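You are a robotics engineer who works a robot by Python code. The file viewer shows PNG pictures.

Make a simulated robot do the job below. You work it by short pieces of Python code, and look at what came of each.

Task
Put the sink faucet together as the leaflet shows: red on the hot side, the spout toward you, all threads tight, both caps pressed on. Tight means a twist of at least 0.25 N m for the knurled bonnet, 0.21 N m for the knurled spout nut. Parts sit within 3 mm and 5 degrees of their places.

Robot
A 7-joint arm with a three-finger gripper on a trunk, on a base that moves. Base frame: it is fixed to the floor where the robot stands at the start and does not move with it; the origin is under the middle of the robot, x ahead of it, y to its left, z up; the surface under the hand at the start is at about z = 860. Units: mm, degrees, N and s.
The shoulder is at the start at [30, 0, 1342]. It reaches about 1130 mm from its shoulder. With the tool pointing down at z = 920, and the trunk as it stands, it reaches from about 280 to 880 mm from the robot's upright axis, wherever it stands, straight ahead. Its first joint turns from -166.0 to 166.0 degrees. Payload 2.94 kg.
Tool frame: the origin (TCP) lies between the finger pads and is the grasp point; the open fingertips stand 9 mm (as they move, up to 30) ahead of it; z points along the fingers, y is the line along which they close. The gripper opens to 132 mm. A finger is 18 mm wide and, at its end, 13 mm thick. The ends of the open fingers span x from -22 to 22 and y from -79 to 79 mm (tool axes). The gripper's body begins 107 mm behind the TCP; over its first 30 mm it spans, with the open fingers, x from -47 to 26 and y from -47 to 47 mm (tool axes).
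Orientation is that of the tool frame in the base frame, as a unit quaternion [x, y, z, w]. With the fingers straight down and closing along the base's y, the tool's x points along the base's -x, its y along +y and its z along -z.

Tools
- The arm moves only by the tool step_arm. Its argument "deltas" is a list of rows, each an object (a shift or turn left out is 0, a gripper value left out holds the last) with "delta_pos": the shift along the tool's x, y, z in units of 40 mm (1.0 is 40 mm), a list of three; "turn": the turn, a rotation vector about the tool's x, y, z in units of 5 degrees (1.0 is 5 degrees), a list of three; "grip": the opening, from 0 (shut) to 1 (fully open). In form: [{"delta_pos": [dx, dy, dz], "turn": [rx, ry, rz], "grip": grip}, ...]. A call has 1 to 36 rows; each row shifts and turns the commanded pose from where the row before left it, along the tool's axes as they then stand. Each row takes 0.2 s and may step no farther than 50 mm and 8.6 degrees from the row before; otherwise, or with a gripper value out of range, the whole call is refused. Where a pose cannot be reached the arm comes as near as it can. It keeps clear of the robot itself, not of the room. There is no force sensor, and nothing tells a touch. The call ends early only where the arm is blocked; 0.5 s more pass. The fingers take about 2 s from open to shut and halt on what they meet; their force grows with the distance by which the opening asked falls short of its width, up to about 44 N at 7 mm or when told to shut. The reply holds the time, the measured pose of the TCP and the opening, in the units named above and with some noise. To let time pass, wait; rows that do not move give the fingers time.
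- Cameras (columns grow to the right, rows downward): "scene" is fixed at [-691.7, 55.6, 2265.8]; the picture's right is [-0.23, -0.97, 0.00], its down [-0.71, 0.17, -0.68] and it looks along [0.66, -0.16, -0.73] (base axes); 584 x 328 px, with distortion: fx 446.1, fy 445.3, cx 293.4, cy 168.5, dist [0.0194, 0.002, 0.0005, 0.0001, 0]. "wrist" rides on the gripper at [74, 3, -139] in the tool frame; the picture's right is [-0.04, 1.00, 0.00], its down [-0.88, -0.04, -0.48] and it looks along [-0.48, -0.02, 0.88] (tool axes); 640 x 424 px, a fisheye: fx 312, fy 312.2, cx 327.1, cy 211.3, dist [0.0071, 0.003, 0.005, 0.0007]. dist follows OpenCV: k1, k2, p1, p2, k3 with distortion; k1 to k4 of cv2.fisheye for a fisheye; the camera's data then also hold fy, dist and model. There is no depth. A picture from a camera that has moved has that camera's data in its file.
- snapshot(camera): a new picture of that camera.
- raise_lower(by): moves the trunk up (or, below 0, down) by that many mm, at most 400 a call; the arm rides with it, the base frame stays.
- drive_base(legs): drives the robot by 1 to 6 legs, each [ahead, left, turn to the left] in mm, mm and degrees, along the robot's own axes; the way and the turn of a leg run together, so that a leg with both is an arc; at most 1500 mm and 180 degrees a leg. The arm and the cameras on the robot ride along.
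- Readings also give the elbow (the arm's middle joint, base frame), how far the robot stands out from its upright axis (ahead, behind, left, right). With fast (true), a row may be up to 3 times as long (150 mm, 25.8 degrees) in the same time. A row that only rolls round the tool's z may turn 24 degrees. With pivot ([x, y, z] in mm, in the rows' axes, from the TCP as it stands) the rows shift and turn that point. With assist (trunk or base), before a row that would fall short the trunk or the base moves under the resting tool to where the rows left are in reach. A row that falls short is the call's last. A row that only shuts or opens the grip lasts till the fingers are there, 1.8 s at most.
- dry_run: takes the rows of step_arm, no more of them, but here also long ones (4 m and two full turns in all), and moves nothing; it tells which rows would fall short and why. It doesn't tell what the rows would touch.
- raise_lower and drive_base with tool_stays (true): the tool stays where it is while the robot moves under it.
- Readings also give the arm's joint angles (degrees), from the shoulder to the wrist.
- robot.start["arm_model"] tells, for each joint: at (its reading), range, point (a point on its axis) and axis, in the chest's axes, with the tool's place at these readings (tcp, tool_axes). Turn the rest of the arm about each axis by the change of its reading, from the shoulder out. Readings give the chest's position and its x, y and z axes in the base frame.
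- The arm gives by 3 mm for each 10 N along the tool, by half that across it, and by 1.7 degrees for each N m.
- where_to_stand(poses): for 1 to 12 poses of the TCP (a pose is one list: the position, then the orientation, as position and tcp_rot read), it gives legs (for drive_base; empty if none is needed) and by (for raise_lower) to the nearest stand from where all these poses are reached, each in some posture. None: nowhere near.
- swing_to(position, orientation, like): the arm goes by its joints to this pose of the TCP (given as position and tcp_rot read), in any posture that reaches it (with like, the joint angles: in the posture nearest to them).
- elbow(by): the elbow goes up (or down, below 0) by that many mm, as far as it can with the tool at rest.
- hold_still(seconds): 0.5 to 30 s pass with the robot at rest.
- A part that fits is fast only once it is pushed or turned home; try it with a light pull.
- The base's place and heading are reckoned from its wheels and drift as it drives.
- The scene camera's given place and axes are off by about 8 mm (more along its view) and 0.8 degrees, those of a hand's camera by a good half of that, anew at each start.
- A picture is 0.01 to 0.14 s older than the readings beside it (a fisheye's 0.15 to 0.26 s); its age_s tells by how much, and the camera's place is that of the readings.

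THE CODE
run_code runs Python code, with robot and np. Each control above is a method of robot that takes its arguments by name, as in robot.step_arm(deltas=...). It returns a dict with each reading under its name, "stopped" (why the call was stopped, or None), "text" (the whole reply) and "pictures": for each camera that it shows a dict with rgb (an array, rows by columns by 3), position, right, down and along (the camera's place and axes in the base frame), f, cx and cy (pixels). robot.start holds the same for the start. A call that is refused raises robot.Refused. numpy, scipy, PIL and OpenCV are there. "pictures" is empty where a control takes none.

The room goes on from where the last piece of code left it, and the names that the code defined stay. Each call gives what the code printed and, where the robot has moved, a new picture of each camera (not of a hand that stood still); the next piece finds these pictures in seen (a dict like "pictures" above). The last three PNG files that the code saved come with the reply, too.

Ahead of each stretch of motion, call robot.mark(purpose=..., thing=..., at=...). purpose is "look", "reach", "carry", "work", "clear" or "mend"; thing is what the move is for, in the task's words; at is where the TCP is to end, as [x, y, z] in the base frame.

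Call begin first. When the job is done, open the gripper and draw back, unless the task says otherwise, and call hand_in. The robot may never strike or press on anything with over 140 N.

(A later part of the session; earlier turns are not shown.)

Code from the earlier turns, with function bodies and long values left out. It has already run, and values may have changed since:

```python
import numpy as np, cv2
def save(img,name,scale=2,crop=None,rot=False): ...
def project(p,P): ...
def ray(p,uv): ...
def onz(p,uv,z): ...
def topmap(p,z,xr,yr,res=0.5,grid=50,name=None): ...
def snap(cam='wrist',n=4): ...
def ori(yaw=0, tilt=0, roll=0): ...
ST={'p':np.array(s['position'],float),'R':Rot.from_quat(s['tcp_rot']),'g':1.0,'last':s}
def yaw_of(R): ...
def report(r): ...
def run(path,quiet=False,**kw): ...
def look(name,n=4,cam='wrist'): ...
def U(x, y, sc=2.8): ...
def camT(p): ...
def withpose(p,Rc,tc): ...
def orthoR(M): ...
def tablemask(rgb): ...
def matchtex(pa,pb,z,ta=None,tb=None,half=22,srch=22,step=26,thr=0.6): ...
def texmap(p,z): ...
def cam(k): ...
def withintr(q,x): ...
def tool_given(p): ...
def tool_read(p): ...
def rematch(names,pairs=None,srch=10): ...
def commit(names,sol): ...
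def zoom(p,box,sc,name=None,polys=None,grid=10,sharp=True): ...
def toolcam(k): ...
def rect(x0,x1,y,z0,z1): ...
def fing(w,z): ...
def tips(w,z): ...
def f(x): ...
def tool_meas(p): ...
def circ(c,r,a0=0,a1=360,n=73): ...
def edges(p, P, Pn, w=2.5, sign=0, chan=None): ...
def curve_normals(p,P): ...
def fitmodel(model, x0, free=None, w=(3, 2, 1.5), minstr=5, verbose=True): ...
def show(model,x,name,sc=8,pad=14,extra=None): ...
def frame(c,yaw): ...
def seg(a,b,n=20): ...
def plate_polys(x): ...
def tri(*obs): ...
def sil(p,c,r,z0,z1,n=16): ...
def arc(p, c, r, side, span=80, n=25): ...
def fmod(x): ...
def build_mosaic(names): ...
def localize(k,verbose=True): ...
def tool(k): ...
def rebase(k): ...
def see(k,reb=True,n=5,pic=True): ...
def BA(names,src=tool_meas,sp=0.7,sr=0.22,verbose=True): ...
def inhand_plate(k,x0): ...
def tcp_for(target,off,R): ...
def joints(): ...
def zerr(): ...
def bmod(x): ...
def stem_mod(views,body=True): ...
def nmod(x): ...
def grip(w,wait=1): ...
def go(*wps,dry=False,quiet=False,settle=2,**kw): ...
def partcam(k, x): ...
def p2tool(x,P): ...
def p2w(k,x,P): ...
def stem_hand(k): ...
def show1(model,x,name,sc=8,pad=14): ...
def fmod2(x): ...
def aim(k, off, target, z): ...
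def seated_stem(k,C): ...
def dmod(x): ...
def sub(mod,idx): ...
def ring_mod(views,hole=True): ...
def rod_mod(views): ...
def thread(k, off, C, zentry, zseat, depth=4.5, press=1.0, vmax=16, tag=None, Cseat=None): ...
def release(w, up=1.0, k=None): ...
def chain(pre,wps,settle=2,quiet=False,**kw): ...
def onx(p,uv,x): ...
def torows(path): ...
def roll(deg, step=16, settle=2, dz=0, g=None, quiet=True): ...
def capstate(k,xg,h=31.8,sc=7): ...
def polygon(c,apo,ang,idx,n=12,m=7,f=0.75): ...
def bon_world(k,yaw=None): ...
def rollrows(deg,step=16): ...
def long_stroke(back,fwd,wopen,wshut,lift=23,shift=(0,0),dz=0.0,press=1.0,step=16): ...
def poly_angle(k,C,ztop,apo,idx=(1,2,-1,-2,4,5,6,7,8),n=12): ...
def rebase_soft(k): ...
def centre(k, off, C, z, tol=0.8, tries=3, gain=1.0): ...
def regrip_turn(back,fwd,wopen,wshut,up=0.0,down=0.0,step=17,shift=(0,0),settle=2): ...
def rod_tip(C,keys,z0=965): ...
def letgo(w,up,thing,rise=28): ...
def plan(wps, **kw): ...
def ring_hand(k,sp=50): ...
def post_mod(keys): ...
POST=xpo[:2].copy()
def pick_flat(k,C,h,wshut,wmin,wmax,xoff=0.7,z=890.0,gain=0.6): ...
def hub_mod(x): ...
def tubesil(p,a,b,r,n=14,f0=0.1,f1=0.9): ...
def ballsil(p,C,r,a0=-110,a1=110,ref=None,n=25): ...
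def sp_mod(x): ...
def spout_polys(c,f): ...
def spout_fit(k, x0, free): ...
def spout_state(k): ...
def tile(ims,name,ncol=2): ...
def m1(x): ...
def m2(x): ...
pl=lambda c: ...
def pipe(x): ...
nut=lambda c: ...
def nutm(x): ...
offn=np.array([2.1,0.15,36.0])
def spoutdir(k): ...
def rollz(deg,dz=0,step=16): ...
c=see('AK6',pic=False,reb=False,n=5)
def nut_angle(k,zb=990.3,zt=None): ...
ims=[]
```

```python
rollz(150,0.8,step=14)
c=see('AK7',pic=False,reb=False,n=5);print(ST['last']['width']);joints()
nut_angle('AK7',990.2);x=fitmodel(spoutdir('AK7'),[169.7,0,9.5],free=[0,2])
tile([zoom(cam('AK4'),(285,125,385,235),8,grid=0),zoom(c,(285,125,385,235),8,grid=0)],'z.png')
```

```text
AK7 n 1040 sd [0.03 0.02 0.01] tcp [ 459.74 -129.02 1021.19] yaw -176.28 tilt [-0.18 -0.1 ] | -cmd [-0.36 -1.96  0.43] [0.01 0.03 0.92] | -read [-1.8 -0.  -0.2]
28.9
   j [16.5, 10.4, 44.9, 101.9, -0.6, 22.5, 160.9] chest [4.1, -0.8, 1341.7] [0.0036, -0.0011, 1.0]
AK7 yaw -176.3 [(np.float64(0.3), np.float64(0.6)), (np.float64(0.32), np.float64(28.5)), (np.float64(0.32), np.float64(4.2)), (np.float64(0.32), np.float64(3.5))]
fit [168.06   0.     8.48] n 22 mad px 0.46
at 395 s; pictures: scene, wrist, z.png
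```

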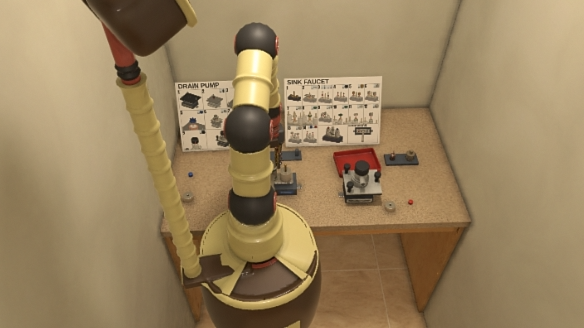

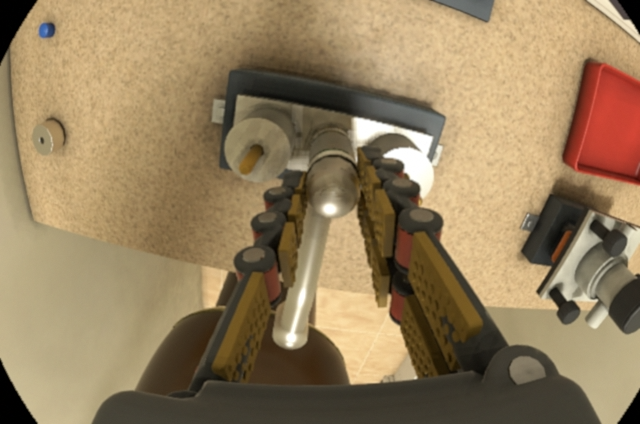

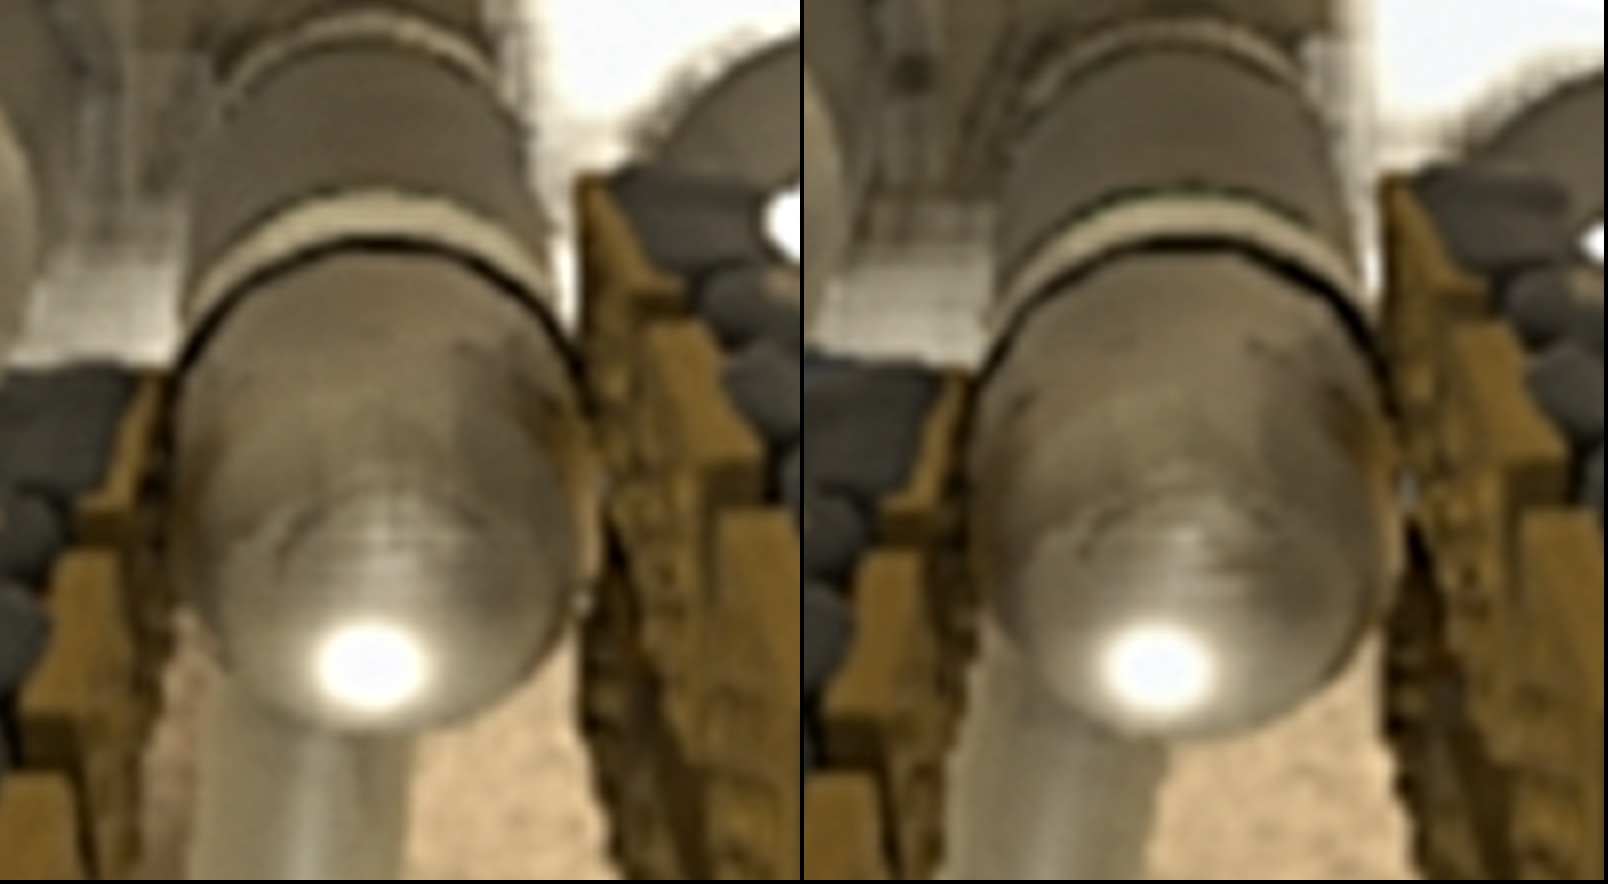

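```python
regrip_turn(330,164,41,18,up=1.2,down=1.2,step=14,shift=(0,-0.3))
c=see('AK8',pic=False,reb=False,n=5);joints();print(ST['p'],ST['last']['width'])
x=fitmodel(spoutdir('AK8'),[169.7,0,9.5],free=[0,2]);nut_angle('AK8',989.6)
tile([zoom(cam('AK5'),(285,125,385,235),8,grid=0),zoom(c,(285,125,385,235),8,grid=0)],'z.png')
```

```text
AK8 n 1237 sd [0.02 0.02 0.01] tcp [ 463.29 -128.66 1020.88] yaw -10.68 tilt [-0.36 -0.03] | -cmd [ 0.2  -1.28  0.12] [-0.18  0.1   0.51] | -read [-0.   0.4  0.9]
   j [16.4, 10.7, 44.4, 102.2, -0.8, 22.2, -4.6] chest [4.5, -1.0, 1341.7] [0.0039, -0.0012, 1.0]
[ 463.0853 -127.3786 1020.7593] 28.9
fit [169.76   0.     8.44] n 12 mad px 0.29
AK8 yaw -10.7 [(np.float64(0.18), np.float64(17.8)), (np.float64(0.19), np.float64(17.5)), (np.float64(0.19), np.float64(17.9)), (np.float64(0.22), np.float64(17.4))]
at 404 s; pictures: scene, wrist, z.png
```

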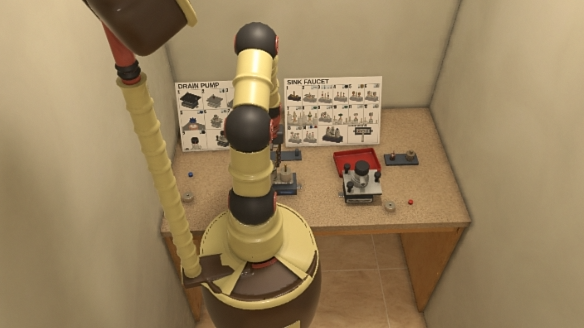

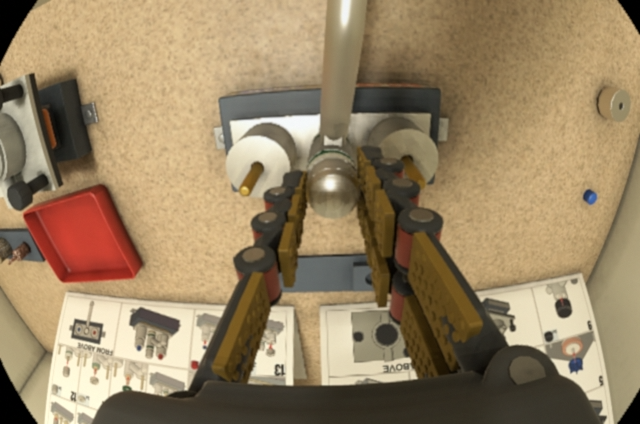

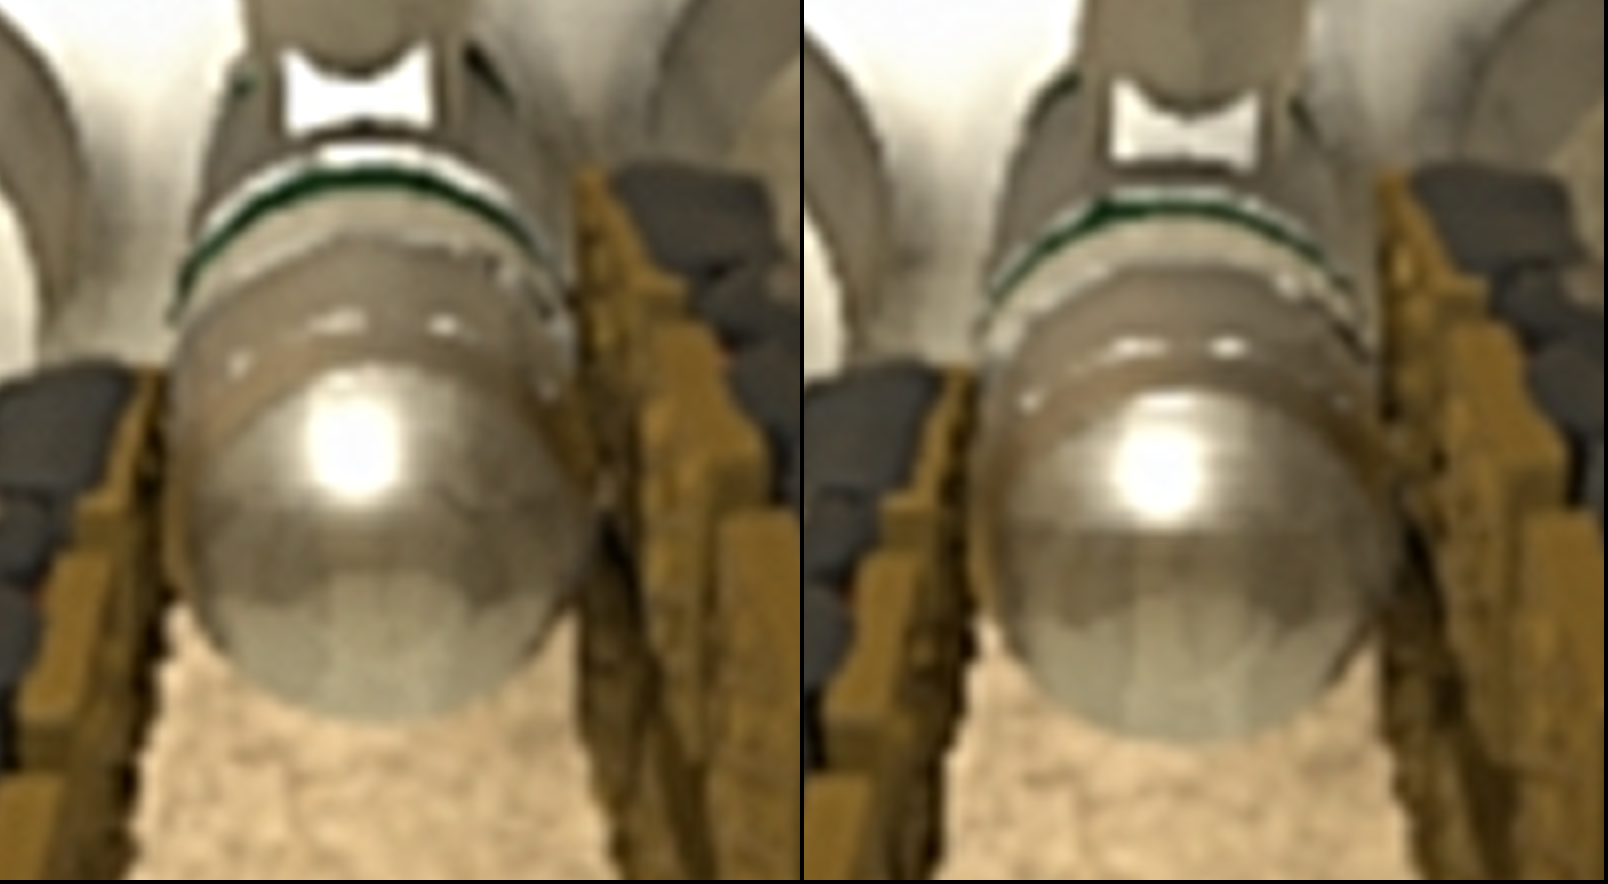

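```python
for k in ['AK7','AK8']:
    c=cam(k)
    for a in (169,166,163,160):
        x=fitmodel(spoutdir(k),[a,0,9.5],free=[0],w=(4,2,1.5))
cf,ch,ci=cam('AF'),cam('AH'),cam('AI+')
def wm(x):
    P=x[:3]
    return [(cf,arc(cf,P,x[3],1,100)),(cf,circ(P,x[4])),(cf,arc(cf,P-[0,0,7.9],x[3],-1,40)),(ch,arc(ch,P,x[4],-1,60)),(ch,arc(ch,P-[0,0,7.9],x[3],-1,40)),(ci,arc(ci,P,x[3],-1,50)),(ci,arc(ci,P-[0,0,7.9],x[3],-1,40))]
xw=fitmodel(wm,[*POST,990,16,9.3],free=[0,1,2]);show(wm,xw,'z.png',sc=9)
# nut height from the far rim of the dome, axis on the post
for k in ['AH','AJ','AJ2','AK','AK2','AK3','AK4','AK5','AK6','AK7','AK8']:
    c=cam(k);T,tp=tool(k)
    C_=POST if k!='AH' else (T.apply(offn)+tp)[:2]
    z0={'AH':1026.4,'AJ':995.6,'AJ2':993.7,'AK':993.1,'AK2':992.2,'AK3':991.4}.get(k,990.2)
    m=lambda x:[(c,arc(c,[C_[0],C_[1],x[0]+20.3],13.37,1,45))]
    x=fitmodel(m,[z0],minstr=2,verbose=False);print(k,'nut bottom %.2f'%x[0],'tips %.2f'%(tp[2]-29.8),'yaw %.0f'%yaw_of(T))
```

```text
fit [168.45   0.     9.5 ] n 17 mad px 0.91
fit [167.04   0.     9.5 ] n 18 mad px 0.29
fit [162.82   0.     9.5 ] n 14 mad px 0.70
fit [159.94   0.     9.5 ] n 18 mad px 0.66
fit [168.55   0.     9.5 ] n 9 mad px 0.31
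fit [165.6   0.    9.5] n 8 mad px 0.35
fit [162.92   0.     9.5 ] n 28 mad px 0.32
fit [159.23   0.     9.5 ] n 15 mad px 0.50
fit [ 462.09 -128.6   990.78   16.      9.3 ] n 217 mad px 0.21
AH nut bottom 1026.14 tips 1032.56 yaw 145
AJ nut bottom 995.55 tips 1001.76 yaw 145
AJ2 nut bottom 994.03 tips 999.93 yaw 145
AK nut bottom 993.24 tips 999.27 yaw -11
AK2 nut bottom 992.69 tips 998.36 yaw -180
AK3 nut bottom 991.73 tips 993.90 yaw -11
AK4 nut bottom 989.65 tips 993.11 yaw 180
AK5 nut bottom 990.67 tips 992.22 yaw -12
AK6 nut bottom 990.69 tips 992.05 yaw -27
AK7 nut bottom 990.45 tips 991.39 yaw -176
AK8 nut bottom 989.37 tips 991.08 yaw -11
at 404 s; pictures: z.png
```

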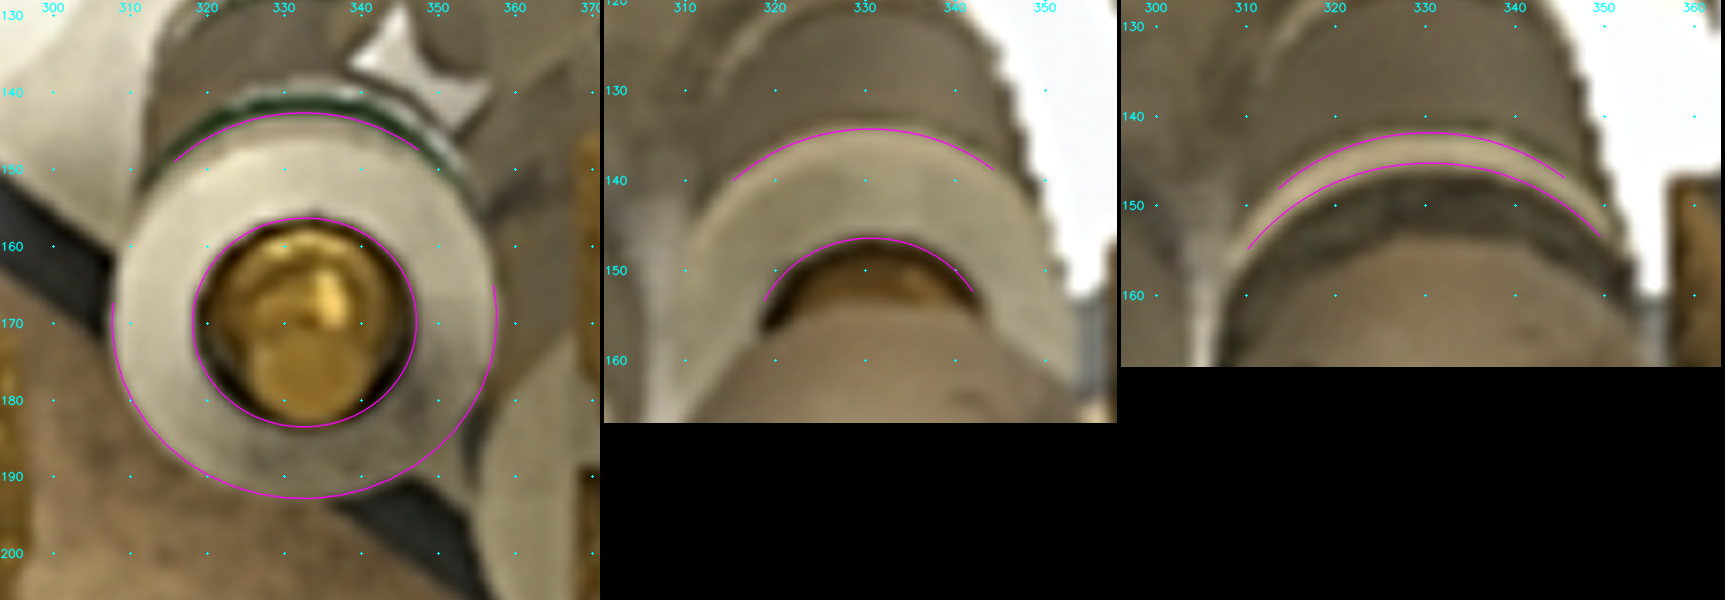

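```python
def spout_angle(k,s0=50,s1=100):
    c=cam(k);best=[]
    def mod(x):
        d=np.array([np.cos(np.radians(x[0])),np.sin(np.radians(x[0])),0]);P=lambda s:np.r_[POST,0]+s*d+[0,0,961+(s-30)*0.58+x[1]]
        return [(c,S) for S in tubesil(c,P(s0),P(s1),x[2])]
    for a in np.arange(145,180,1.5):
        x=fitmodel(mod,[a,0,9.5],free=[0],w=(2,1.5),verbose=False)
        sc=np.mean([np.mean(np.minimum(ed[2],25)*(np.abs(((project(cc,P)-ed[0])*ed[1]).sum(1))<0.8)) for cc,P in mod(x) for ed in [edges(cc,P,curve_normals(cc,P),1.5)]])
        best.append((sc,x[0]))
    best.sort(reverse=True);print(k,'spout',[(round(float(s),1),round(float(a),2)) for s,a in best[:3]]);return best[0][1]
spout_angle('AK8');spout_angle('AK7');spout_angle('AK6')
roll(165,step=12)
c=see('AK9',pic=False,reb=False,n=5);joints();print(ST['p'],ST['last']['width'])
spout_angle('AK9');nut_angle('AK9',989.4)
tile([zoom(cam('AK7'),(285,125,385,235),8,grid=0),zoom(c,(285,125,385,235),8,grid=0)],'z.png')
```

```text
AK8 spout [(23.2, 162.83), (23.1, 162.92), (5.3, 147.7)]
AK7 spout [(13.1, 167.03), (12.2, 167.04), (7.5, 168.87)]
AK6 spout [(17.6, 168.99), (5.5, 177.02), (5.5, 177.01)]
AK9 n 1051 sd [0.03 0.02 0.01] tcp [ 461.75 -129.01 1020.44] yaw -174.92 tilt [-0.31 -0.27] | -cmd [ 1.64 -1.62 -0.31] [-0.12 -0.14  1.28] | -read [-2.7  0.6 -0.7]
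   j [16.4, 10.3, 45.1, 101.9, -0.7, 22.2, 159.8] chest [6.8, -0.4, 1341.5] [0.0047, -0.0007, 1.0]
[ 460.1044 -127.3848 1020.7526] 29.2
AK9 spout [(14.5, 156.55), (13.5, 156.58), (9.2, 148.72)]
AK9 yaw -174.9 [(np.float64(0.24), np.float64(11.2)), (np.float64(0.3), np.float64(4.6)), (np.float64(0.32), np.float64(3.1)), (np.float64(0.33), np.float64(15.1))]
at 408 s; pictures: scene, wrist, z.png
```

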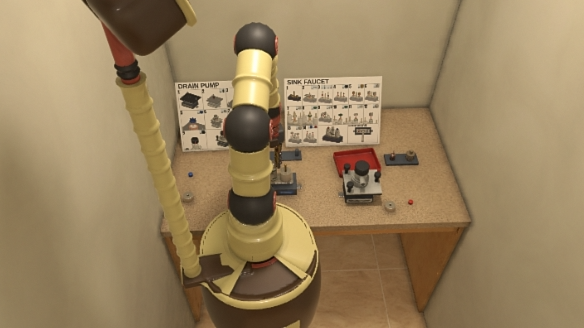

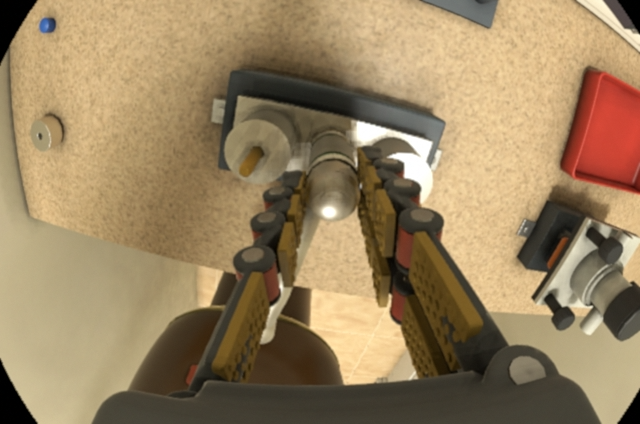

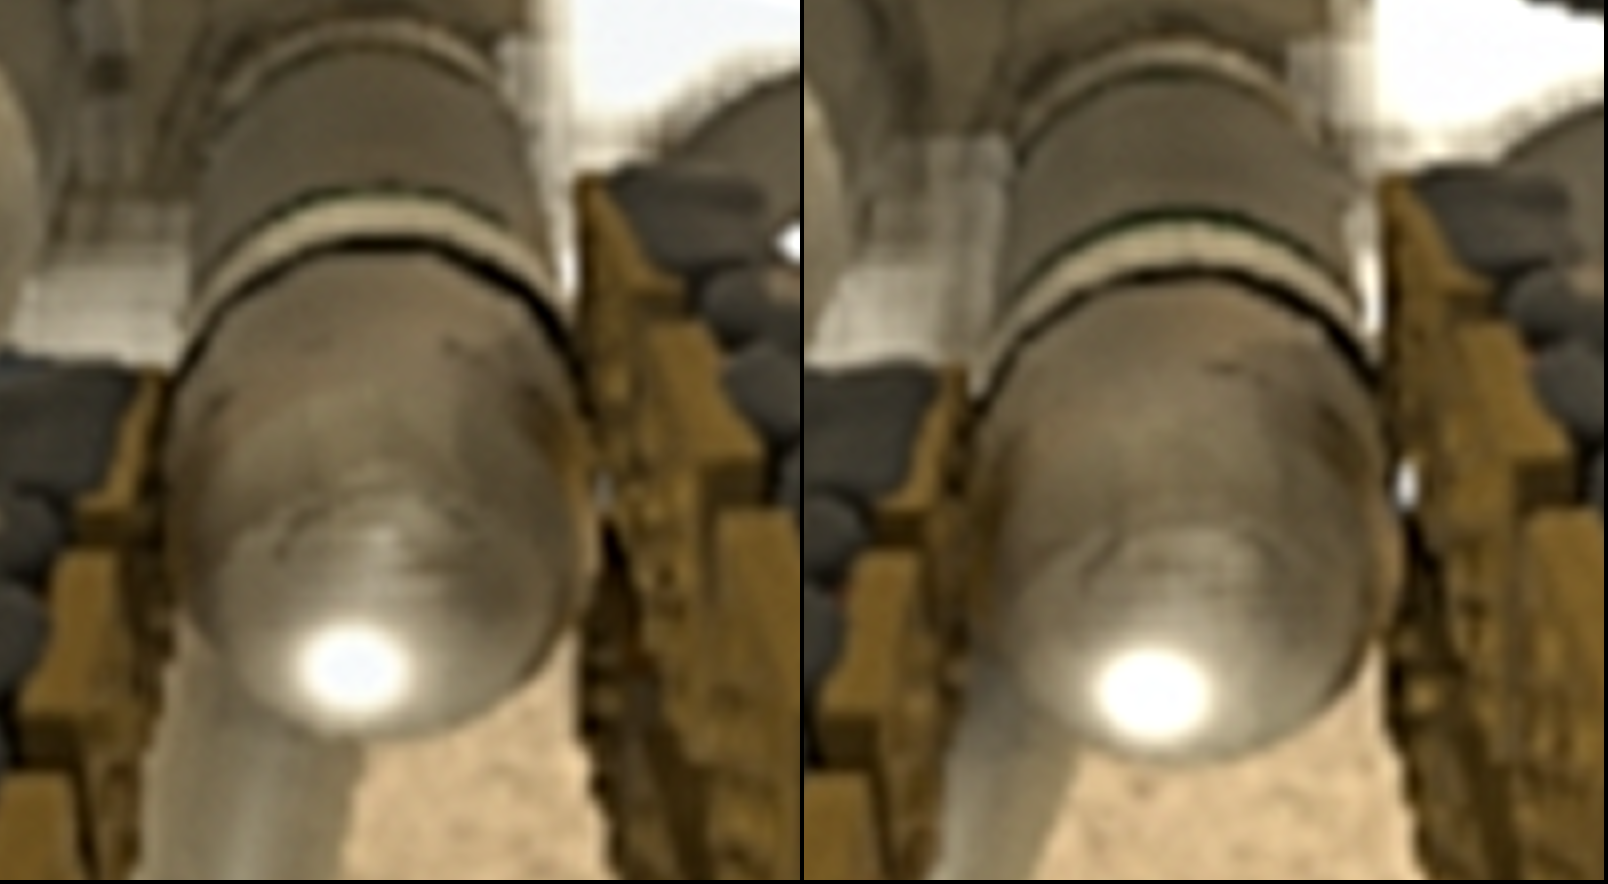

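```python
roll(9,step=5)
c=see('AK10',pic=False,reb=False,n=6);joints();print(ST['last']['width'])
spout_angle('AK10');nut_angle('AK10',989.4)
def rim(k,z=989.4,a0=-60,a1=60):
    c=cam(k);a=np.radians(np.linspace(a0,a1,720));r=np.linspace(12,19,280)
    P=np.stack([POST[0]+r[:,None]*np.cos(a),POST[1]+r[:,None]*np.sin(a),np.full((280,720),z)],-1);uv=project(c,P).astype(np.float32)
    im=cv2.remap(c['rgb'],uv[...,0],uv[...,1],cv2.INTER_CUBIC);im=cv2.resize(im,(1440,420))
    for d in range(a0,a1,10): cv2.putText(im,str(d),(int((d-a0)/(a1-a0)*1440),14),0,0.5,(0,255,255));cv2.line(im,(int((d-a0)/(a1-a0)*1440),0),(int((d-a0)/(a1-a0)*1440),25),(0,255,255))
    return im
tile([rim('AK7',990.2),rim('AK9'),rim('AK10')],'z.png',1)
```

```text
AK10 n 1100 sd [0.03 0.02 0.01] tcp [ 460.31 -128.34 1020.4 ] yaw 175.54 tilt [-0.44 -0.34] | -cmd [ 0.22 -1.19 -0.35] [-0.25 -0.2   0.73] | -read [-2.8 -0.2 -0.4]
   j [16.4, 10.2, 45.2, 101.9, -1.0, 22.1, 169.3] chest [5.5, -0.8, 1342.1] [0.004, -0.0007, 1.0]
28.8
AK10 spout [(12.8, 154.76), (12.8, 154.76), (9.6, 160.2)]
AK10 yaw 175.5 [(np.float64(0.28), np.float64(5.1)), (np.float64(0.28), np.float64(2.2)), (np.float64(0.29), np.float64(28.5)), (np.float64(0.3), np.float64(21.6))]
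at 409 s; pictures: scene, wrist, z.png
```

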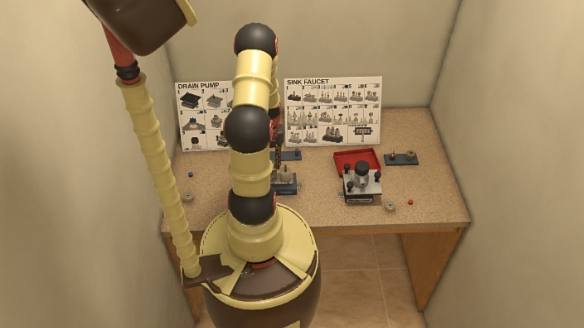

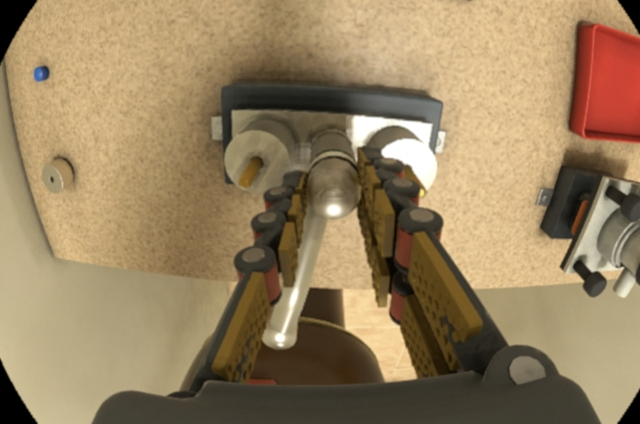

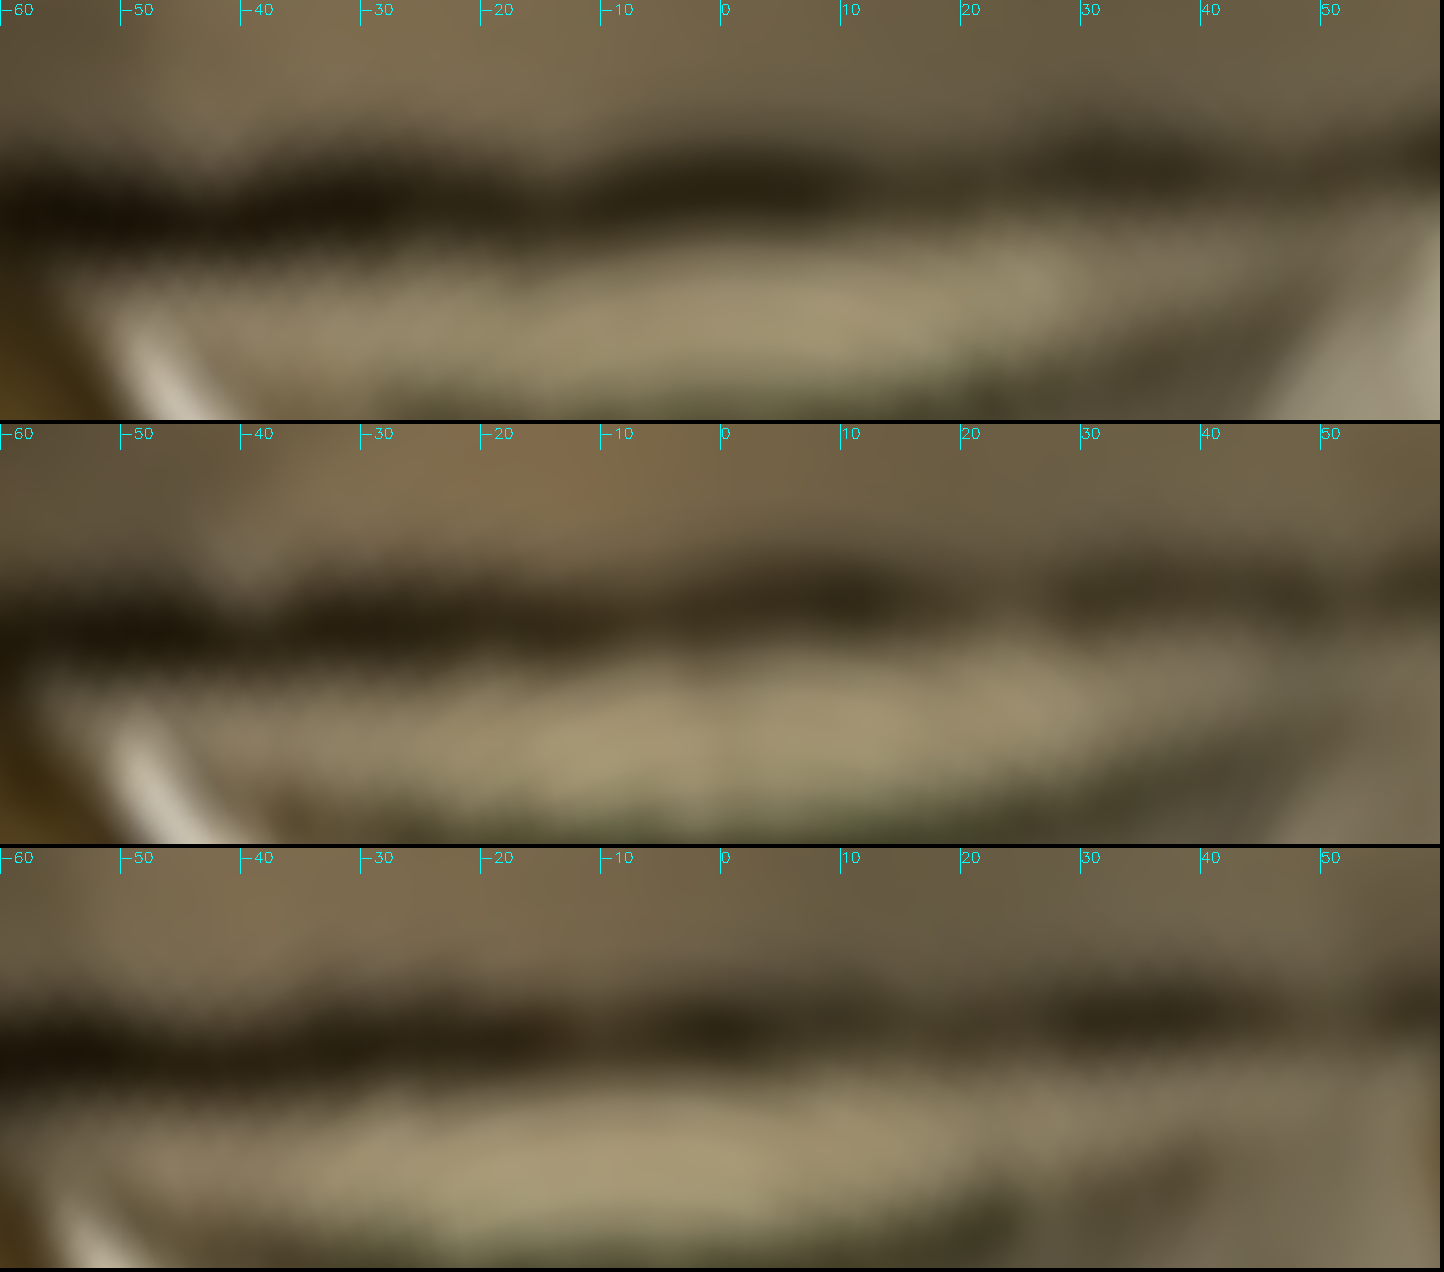

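```python
back=ST['R']
# flats of the nut at about 4 deg (mod 30): regrip at yaw 34 + a little
y0=yaw_of(ST['R']);print(y0)
regrip_turn(219,45,41,18,up=1.0,down=0.0,step=8,shift=(0,0))
c=see('AK11',pic=False,reb=False,n=6);joints();print(ST['p'],ST['last']['width'])
spout_angle('AK11');nut_angle('AK11',989.3)
tile([rim('AK8',989.4,110,230),rim('AK11',989.3,110,230)],'z2.png',1)
tile([zoom(cam('AK8'),(285,125,385,235),8,grid=0),zoom(c,(285,125,385,235),8,grid=0)],'z.png')
```

```text
174.804311751617
AK11 n 1232 sd [0.02 0.02 0.01] tcp [ 463.04 -129.   1021.48] yaw -10.21 tilt [-0.45  0.01] | -cmd [-0.04 -1.62 -0.28] [-0.26  0.14  0.98] | -read [-0.4  1.3 -0.1]
   j [16.5, 10.6, 44.4, 102.3, -1.0, 22.2, -5.4] chest [5.7, -1.0, 1342.1] [0.0041, -0.0008, 1.0]
[ 463.0831 -127.3753 1021.7593] 28.8
AK11 spout [(16.1, 153.24), (16.1, 153.24), (3.9, 158.73)]
AK11 yaw -10.2 [(np.float64(0.14), np.float64(2.6)), (np.float64(0.14), np.float64(3.0)), (np.float64(0.23), np.float64(2.1)), (np.float64(0.24), np.float64(2.5))]
at 415 s; pictures: scene, wrist, z2.png, z.png
```

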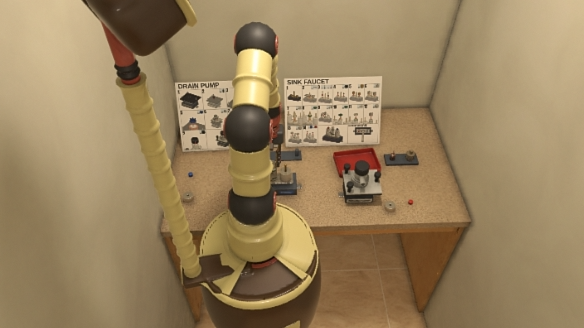

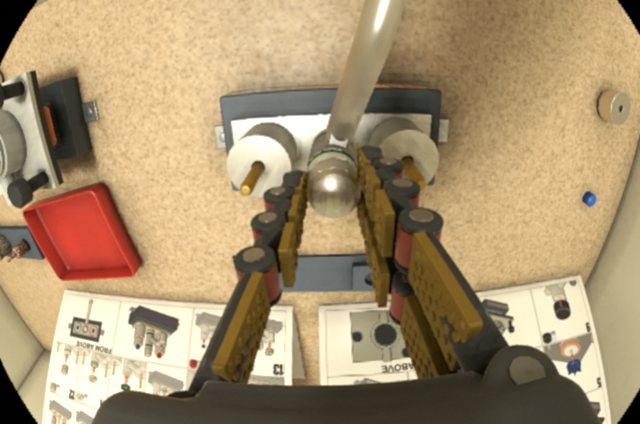

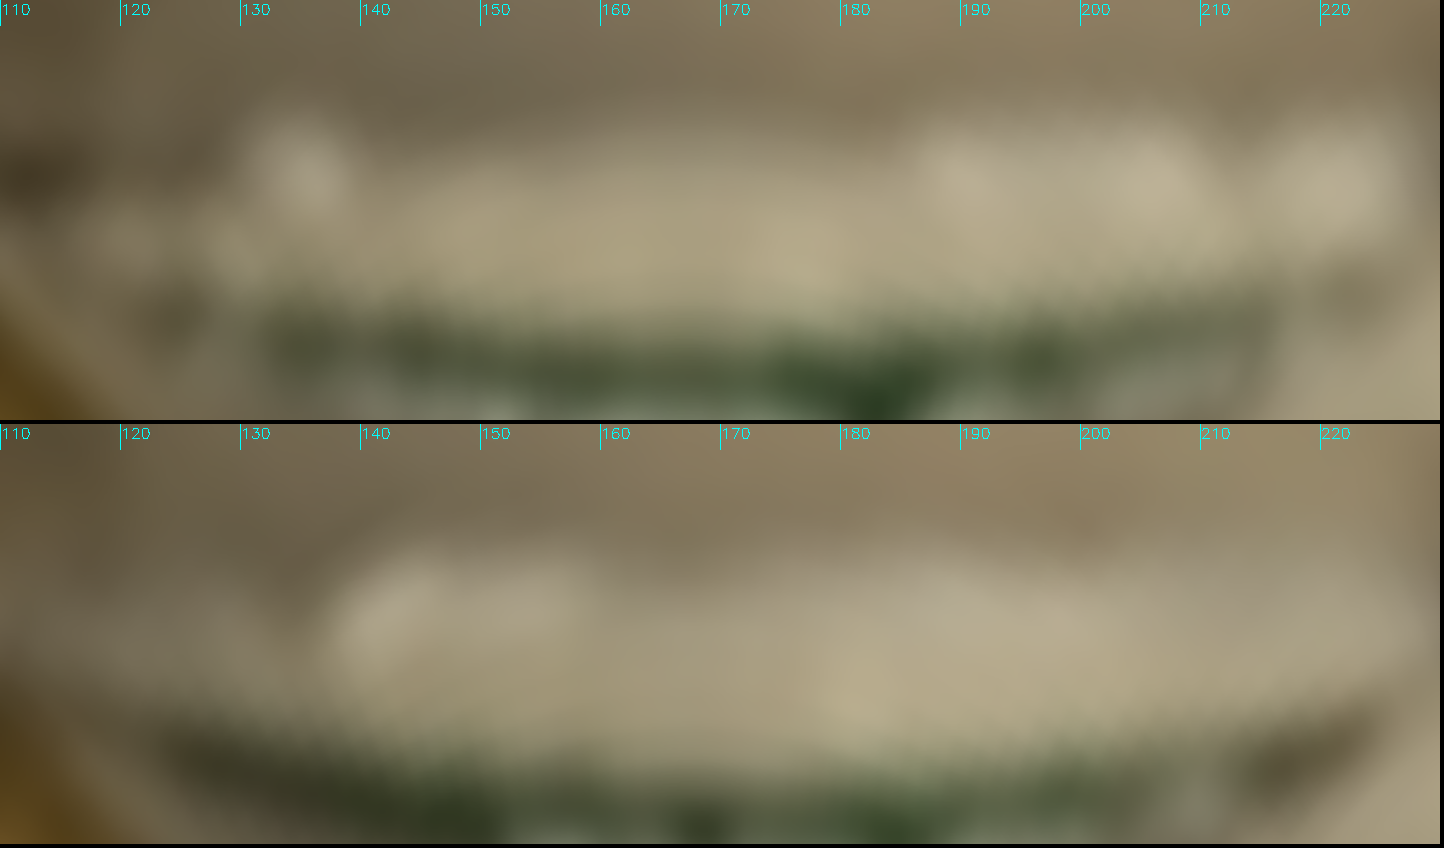

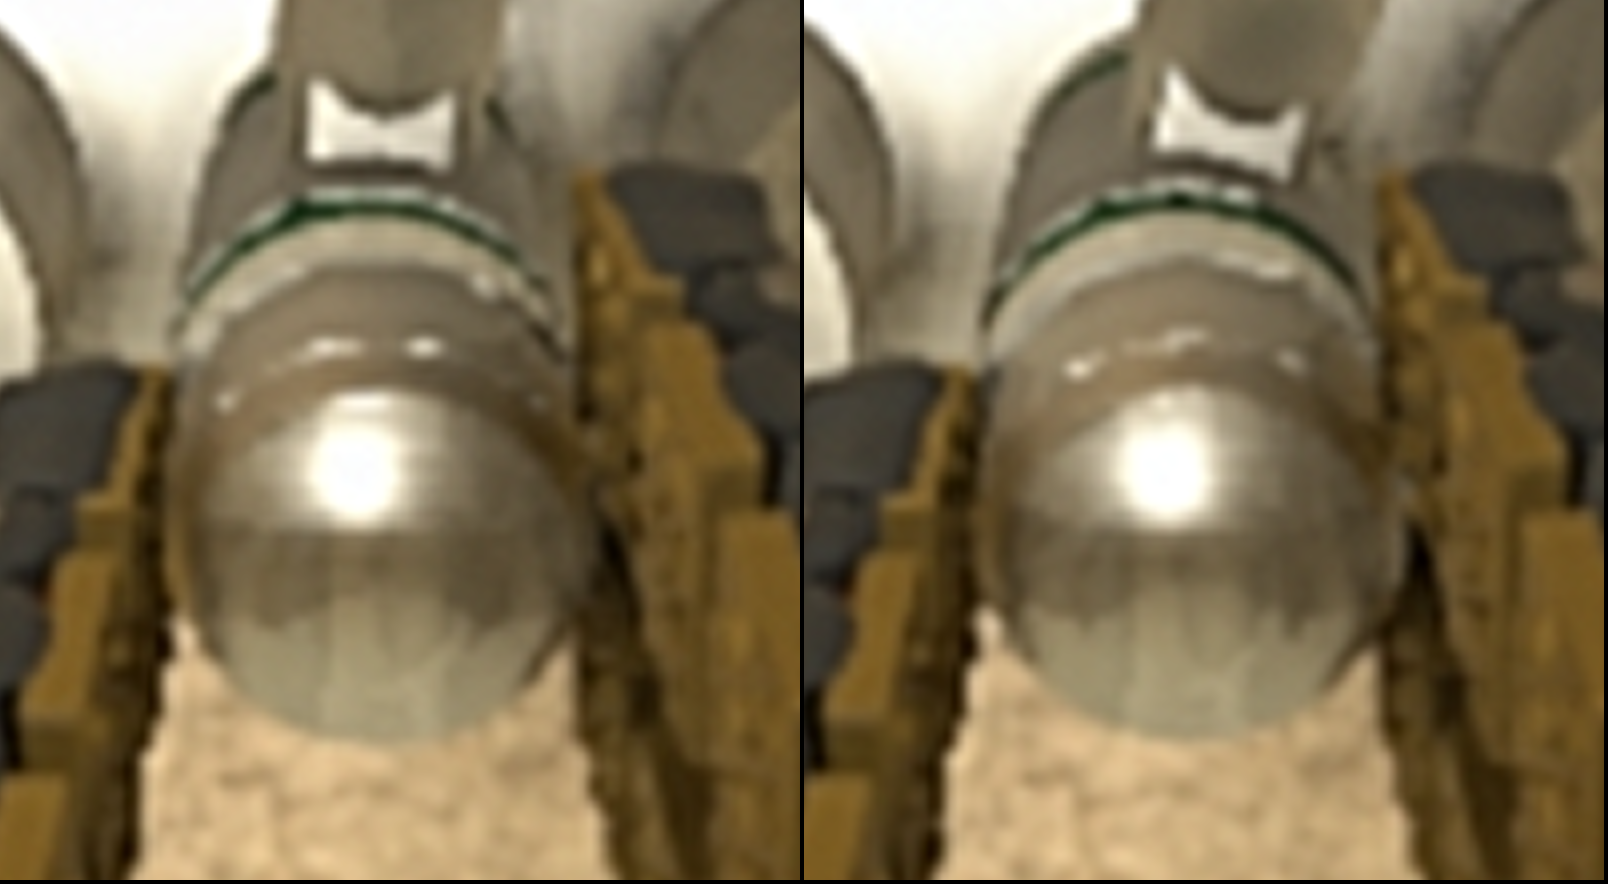

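```python
def sp_pose(a,lat,z,s=90):
    d=np.array([np.cos(np.radians(a)),np.sin(np.radians(a))]);e=np.array([d[1],-d[0]])
    return (np.r_[POST+s*d-lat*e,z],ori(a-180))
letgo(41,0,'spout nut',rise=29)
p1,R1=sp_pose(153.2,6.5,1012)
robot.mark(purpose='mend',thing='spout',at=list(sp_pose(169.3,11,1012)[0]))
go((np.r_[(ST['p'][:2]*0.25+p1[:2]*0.75),1055],R1),(p1+[0,0,30],R1),(p1,R1),vmax=25)
c=see('AL');a=spout_angle('AL',30,75)
T,tp=tool('AL');d=np.array([np.cos(np.radians(a)),np.sin(np.radians(a)),0]);print([T.inv().apply(np.r_[POST,995]+s*d-tp).round(1) for s in (70,90,110)])
```

```text
t 419.2 pos [377.3, -93.5, 1011.8] err [-1.3  0.5 -0.2] rot err [-0.22  0.05  0.2 ] yaw -26.6 w 40.8 stopped None
AL n 1328 sd [0.02 0.02 0.01] tcp [ 379.36  -93.59 1012.96] yaw -26.60 tilt [-0.25  0.18] | -cmd [0.79 0.44 0.96] [-0.25  0.18  0.2 ] | -read [ 2.1 -0.1  1.2]
AL spout [(19.5, 153.67), (19.5, 153.67), (8.9, 174.7)]
[array([-19.5,   5.2,  17.9]), array([ 0.5,  5.1, 17.9]), array([20.5,  5. , 17.9])]
at 419 s; pictures: scene, wrist, w.png
```

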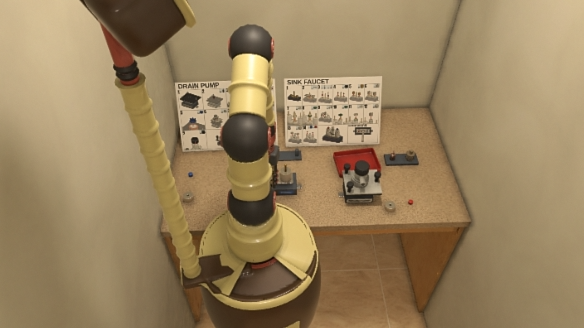

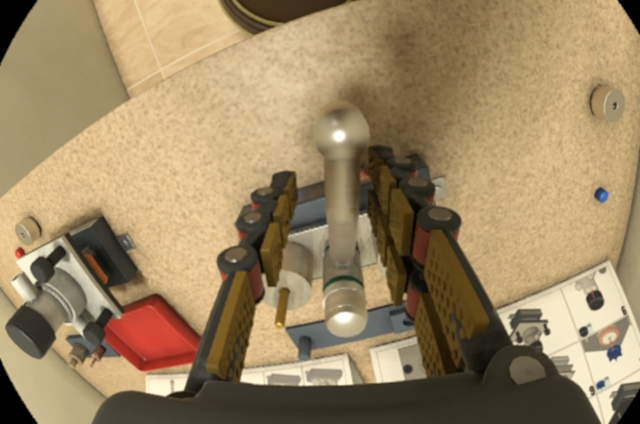

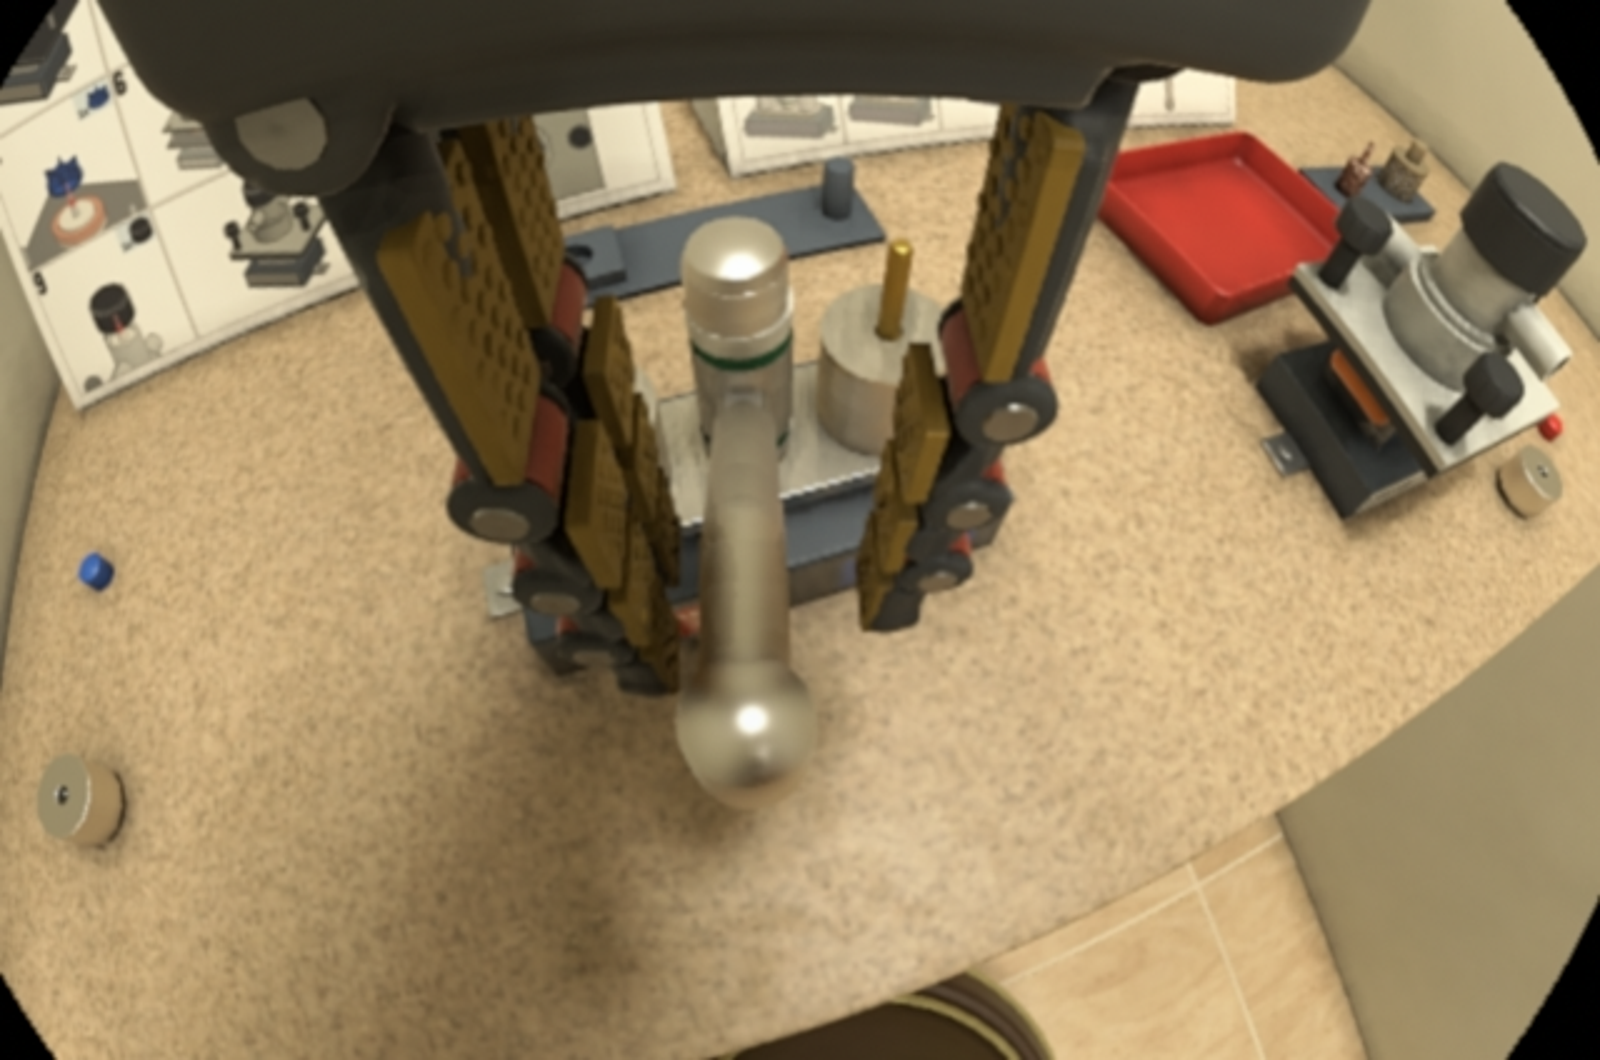

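```python
go(sp_pose(155.7,11,1012.5),vmax=5,quiet=True)
c=see('AL2',pic=False,reb=False);a=spout_angle('AL2',30,75)
tile([zoom(cam('AL'),(315,255,375,345),10,grid=0)[::-1,::-1],zoom(c,(325,255,385,345),10,grid=0)[::-1,::-1]],'z.png')
```

```text
AL2 n 1344 sd [0.02 0.02 0.01] tcp [ 374.3  -100.92 1011.31] yaw -24.34 tilt [ 0.12 -0.35] | -cmd [-0.98  0.88 -1.19] [ 0.13 -0.35 -0.04] | -read [-0.3  0.3  0.8]
AL2 spout [(20.2, 155.19), (20.2, 155.19), (20.2, 155.19)]
at 421 s; pictures: scene, wrist, z.png
```

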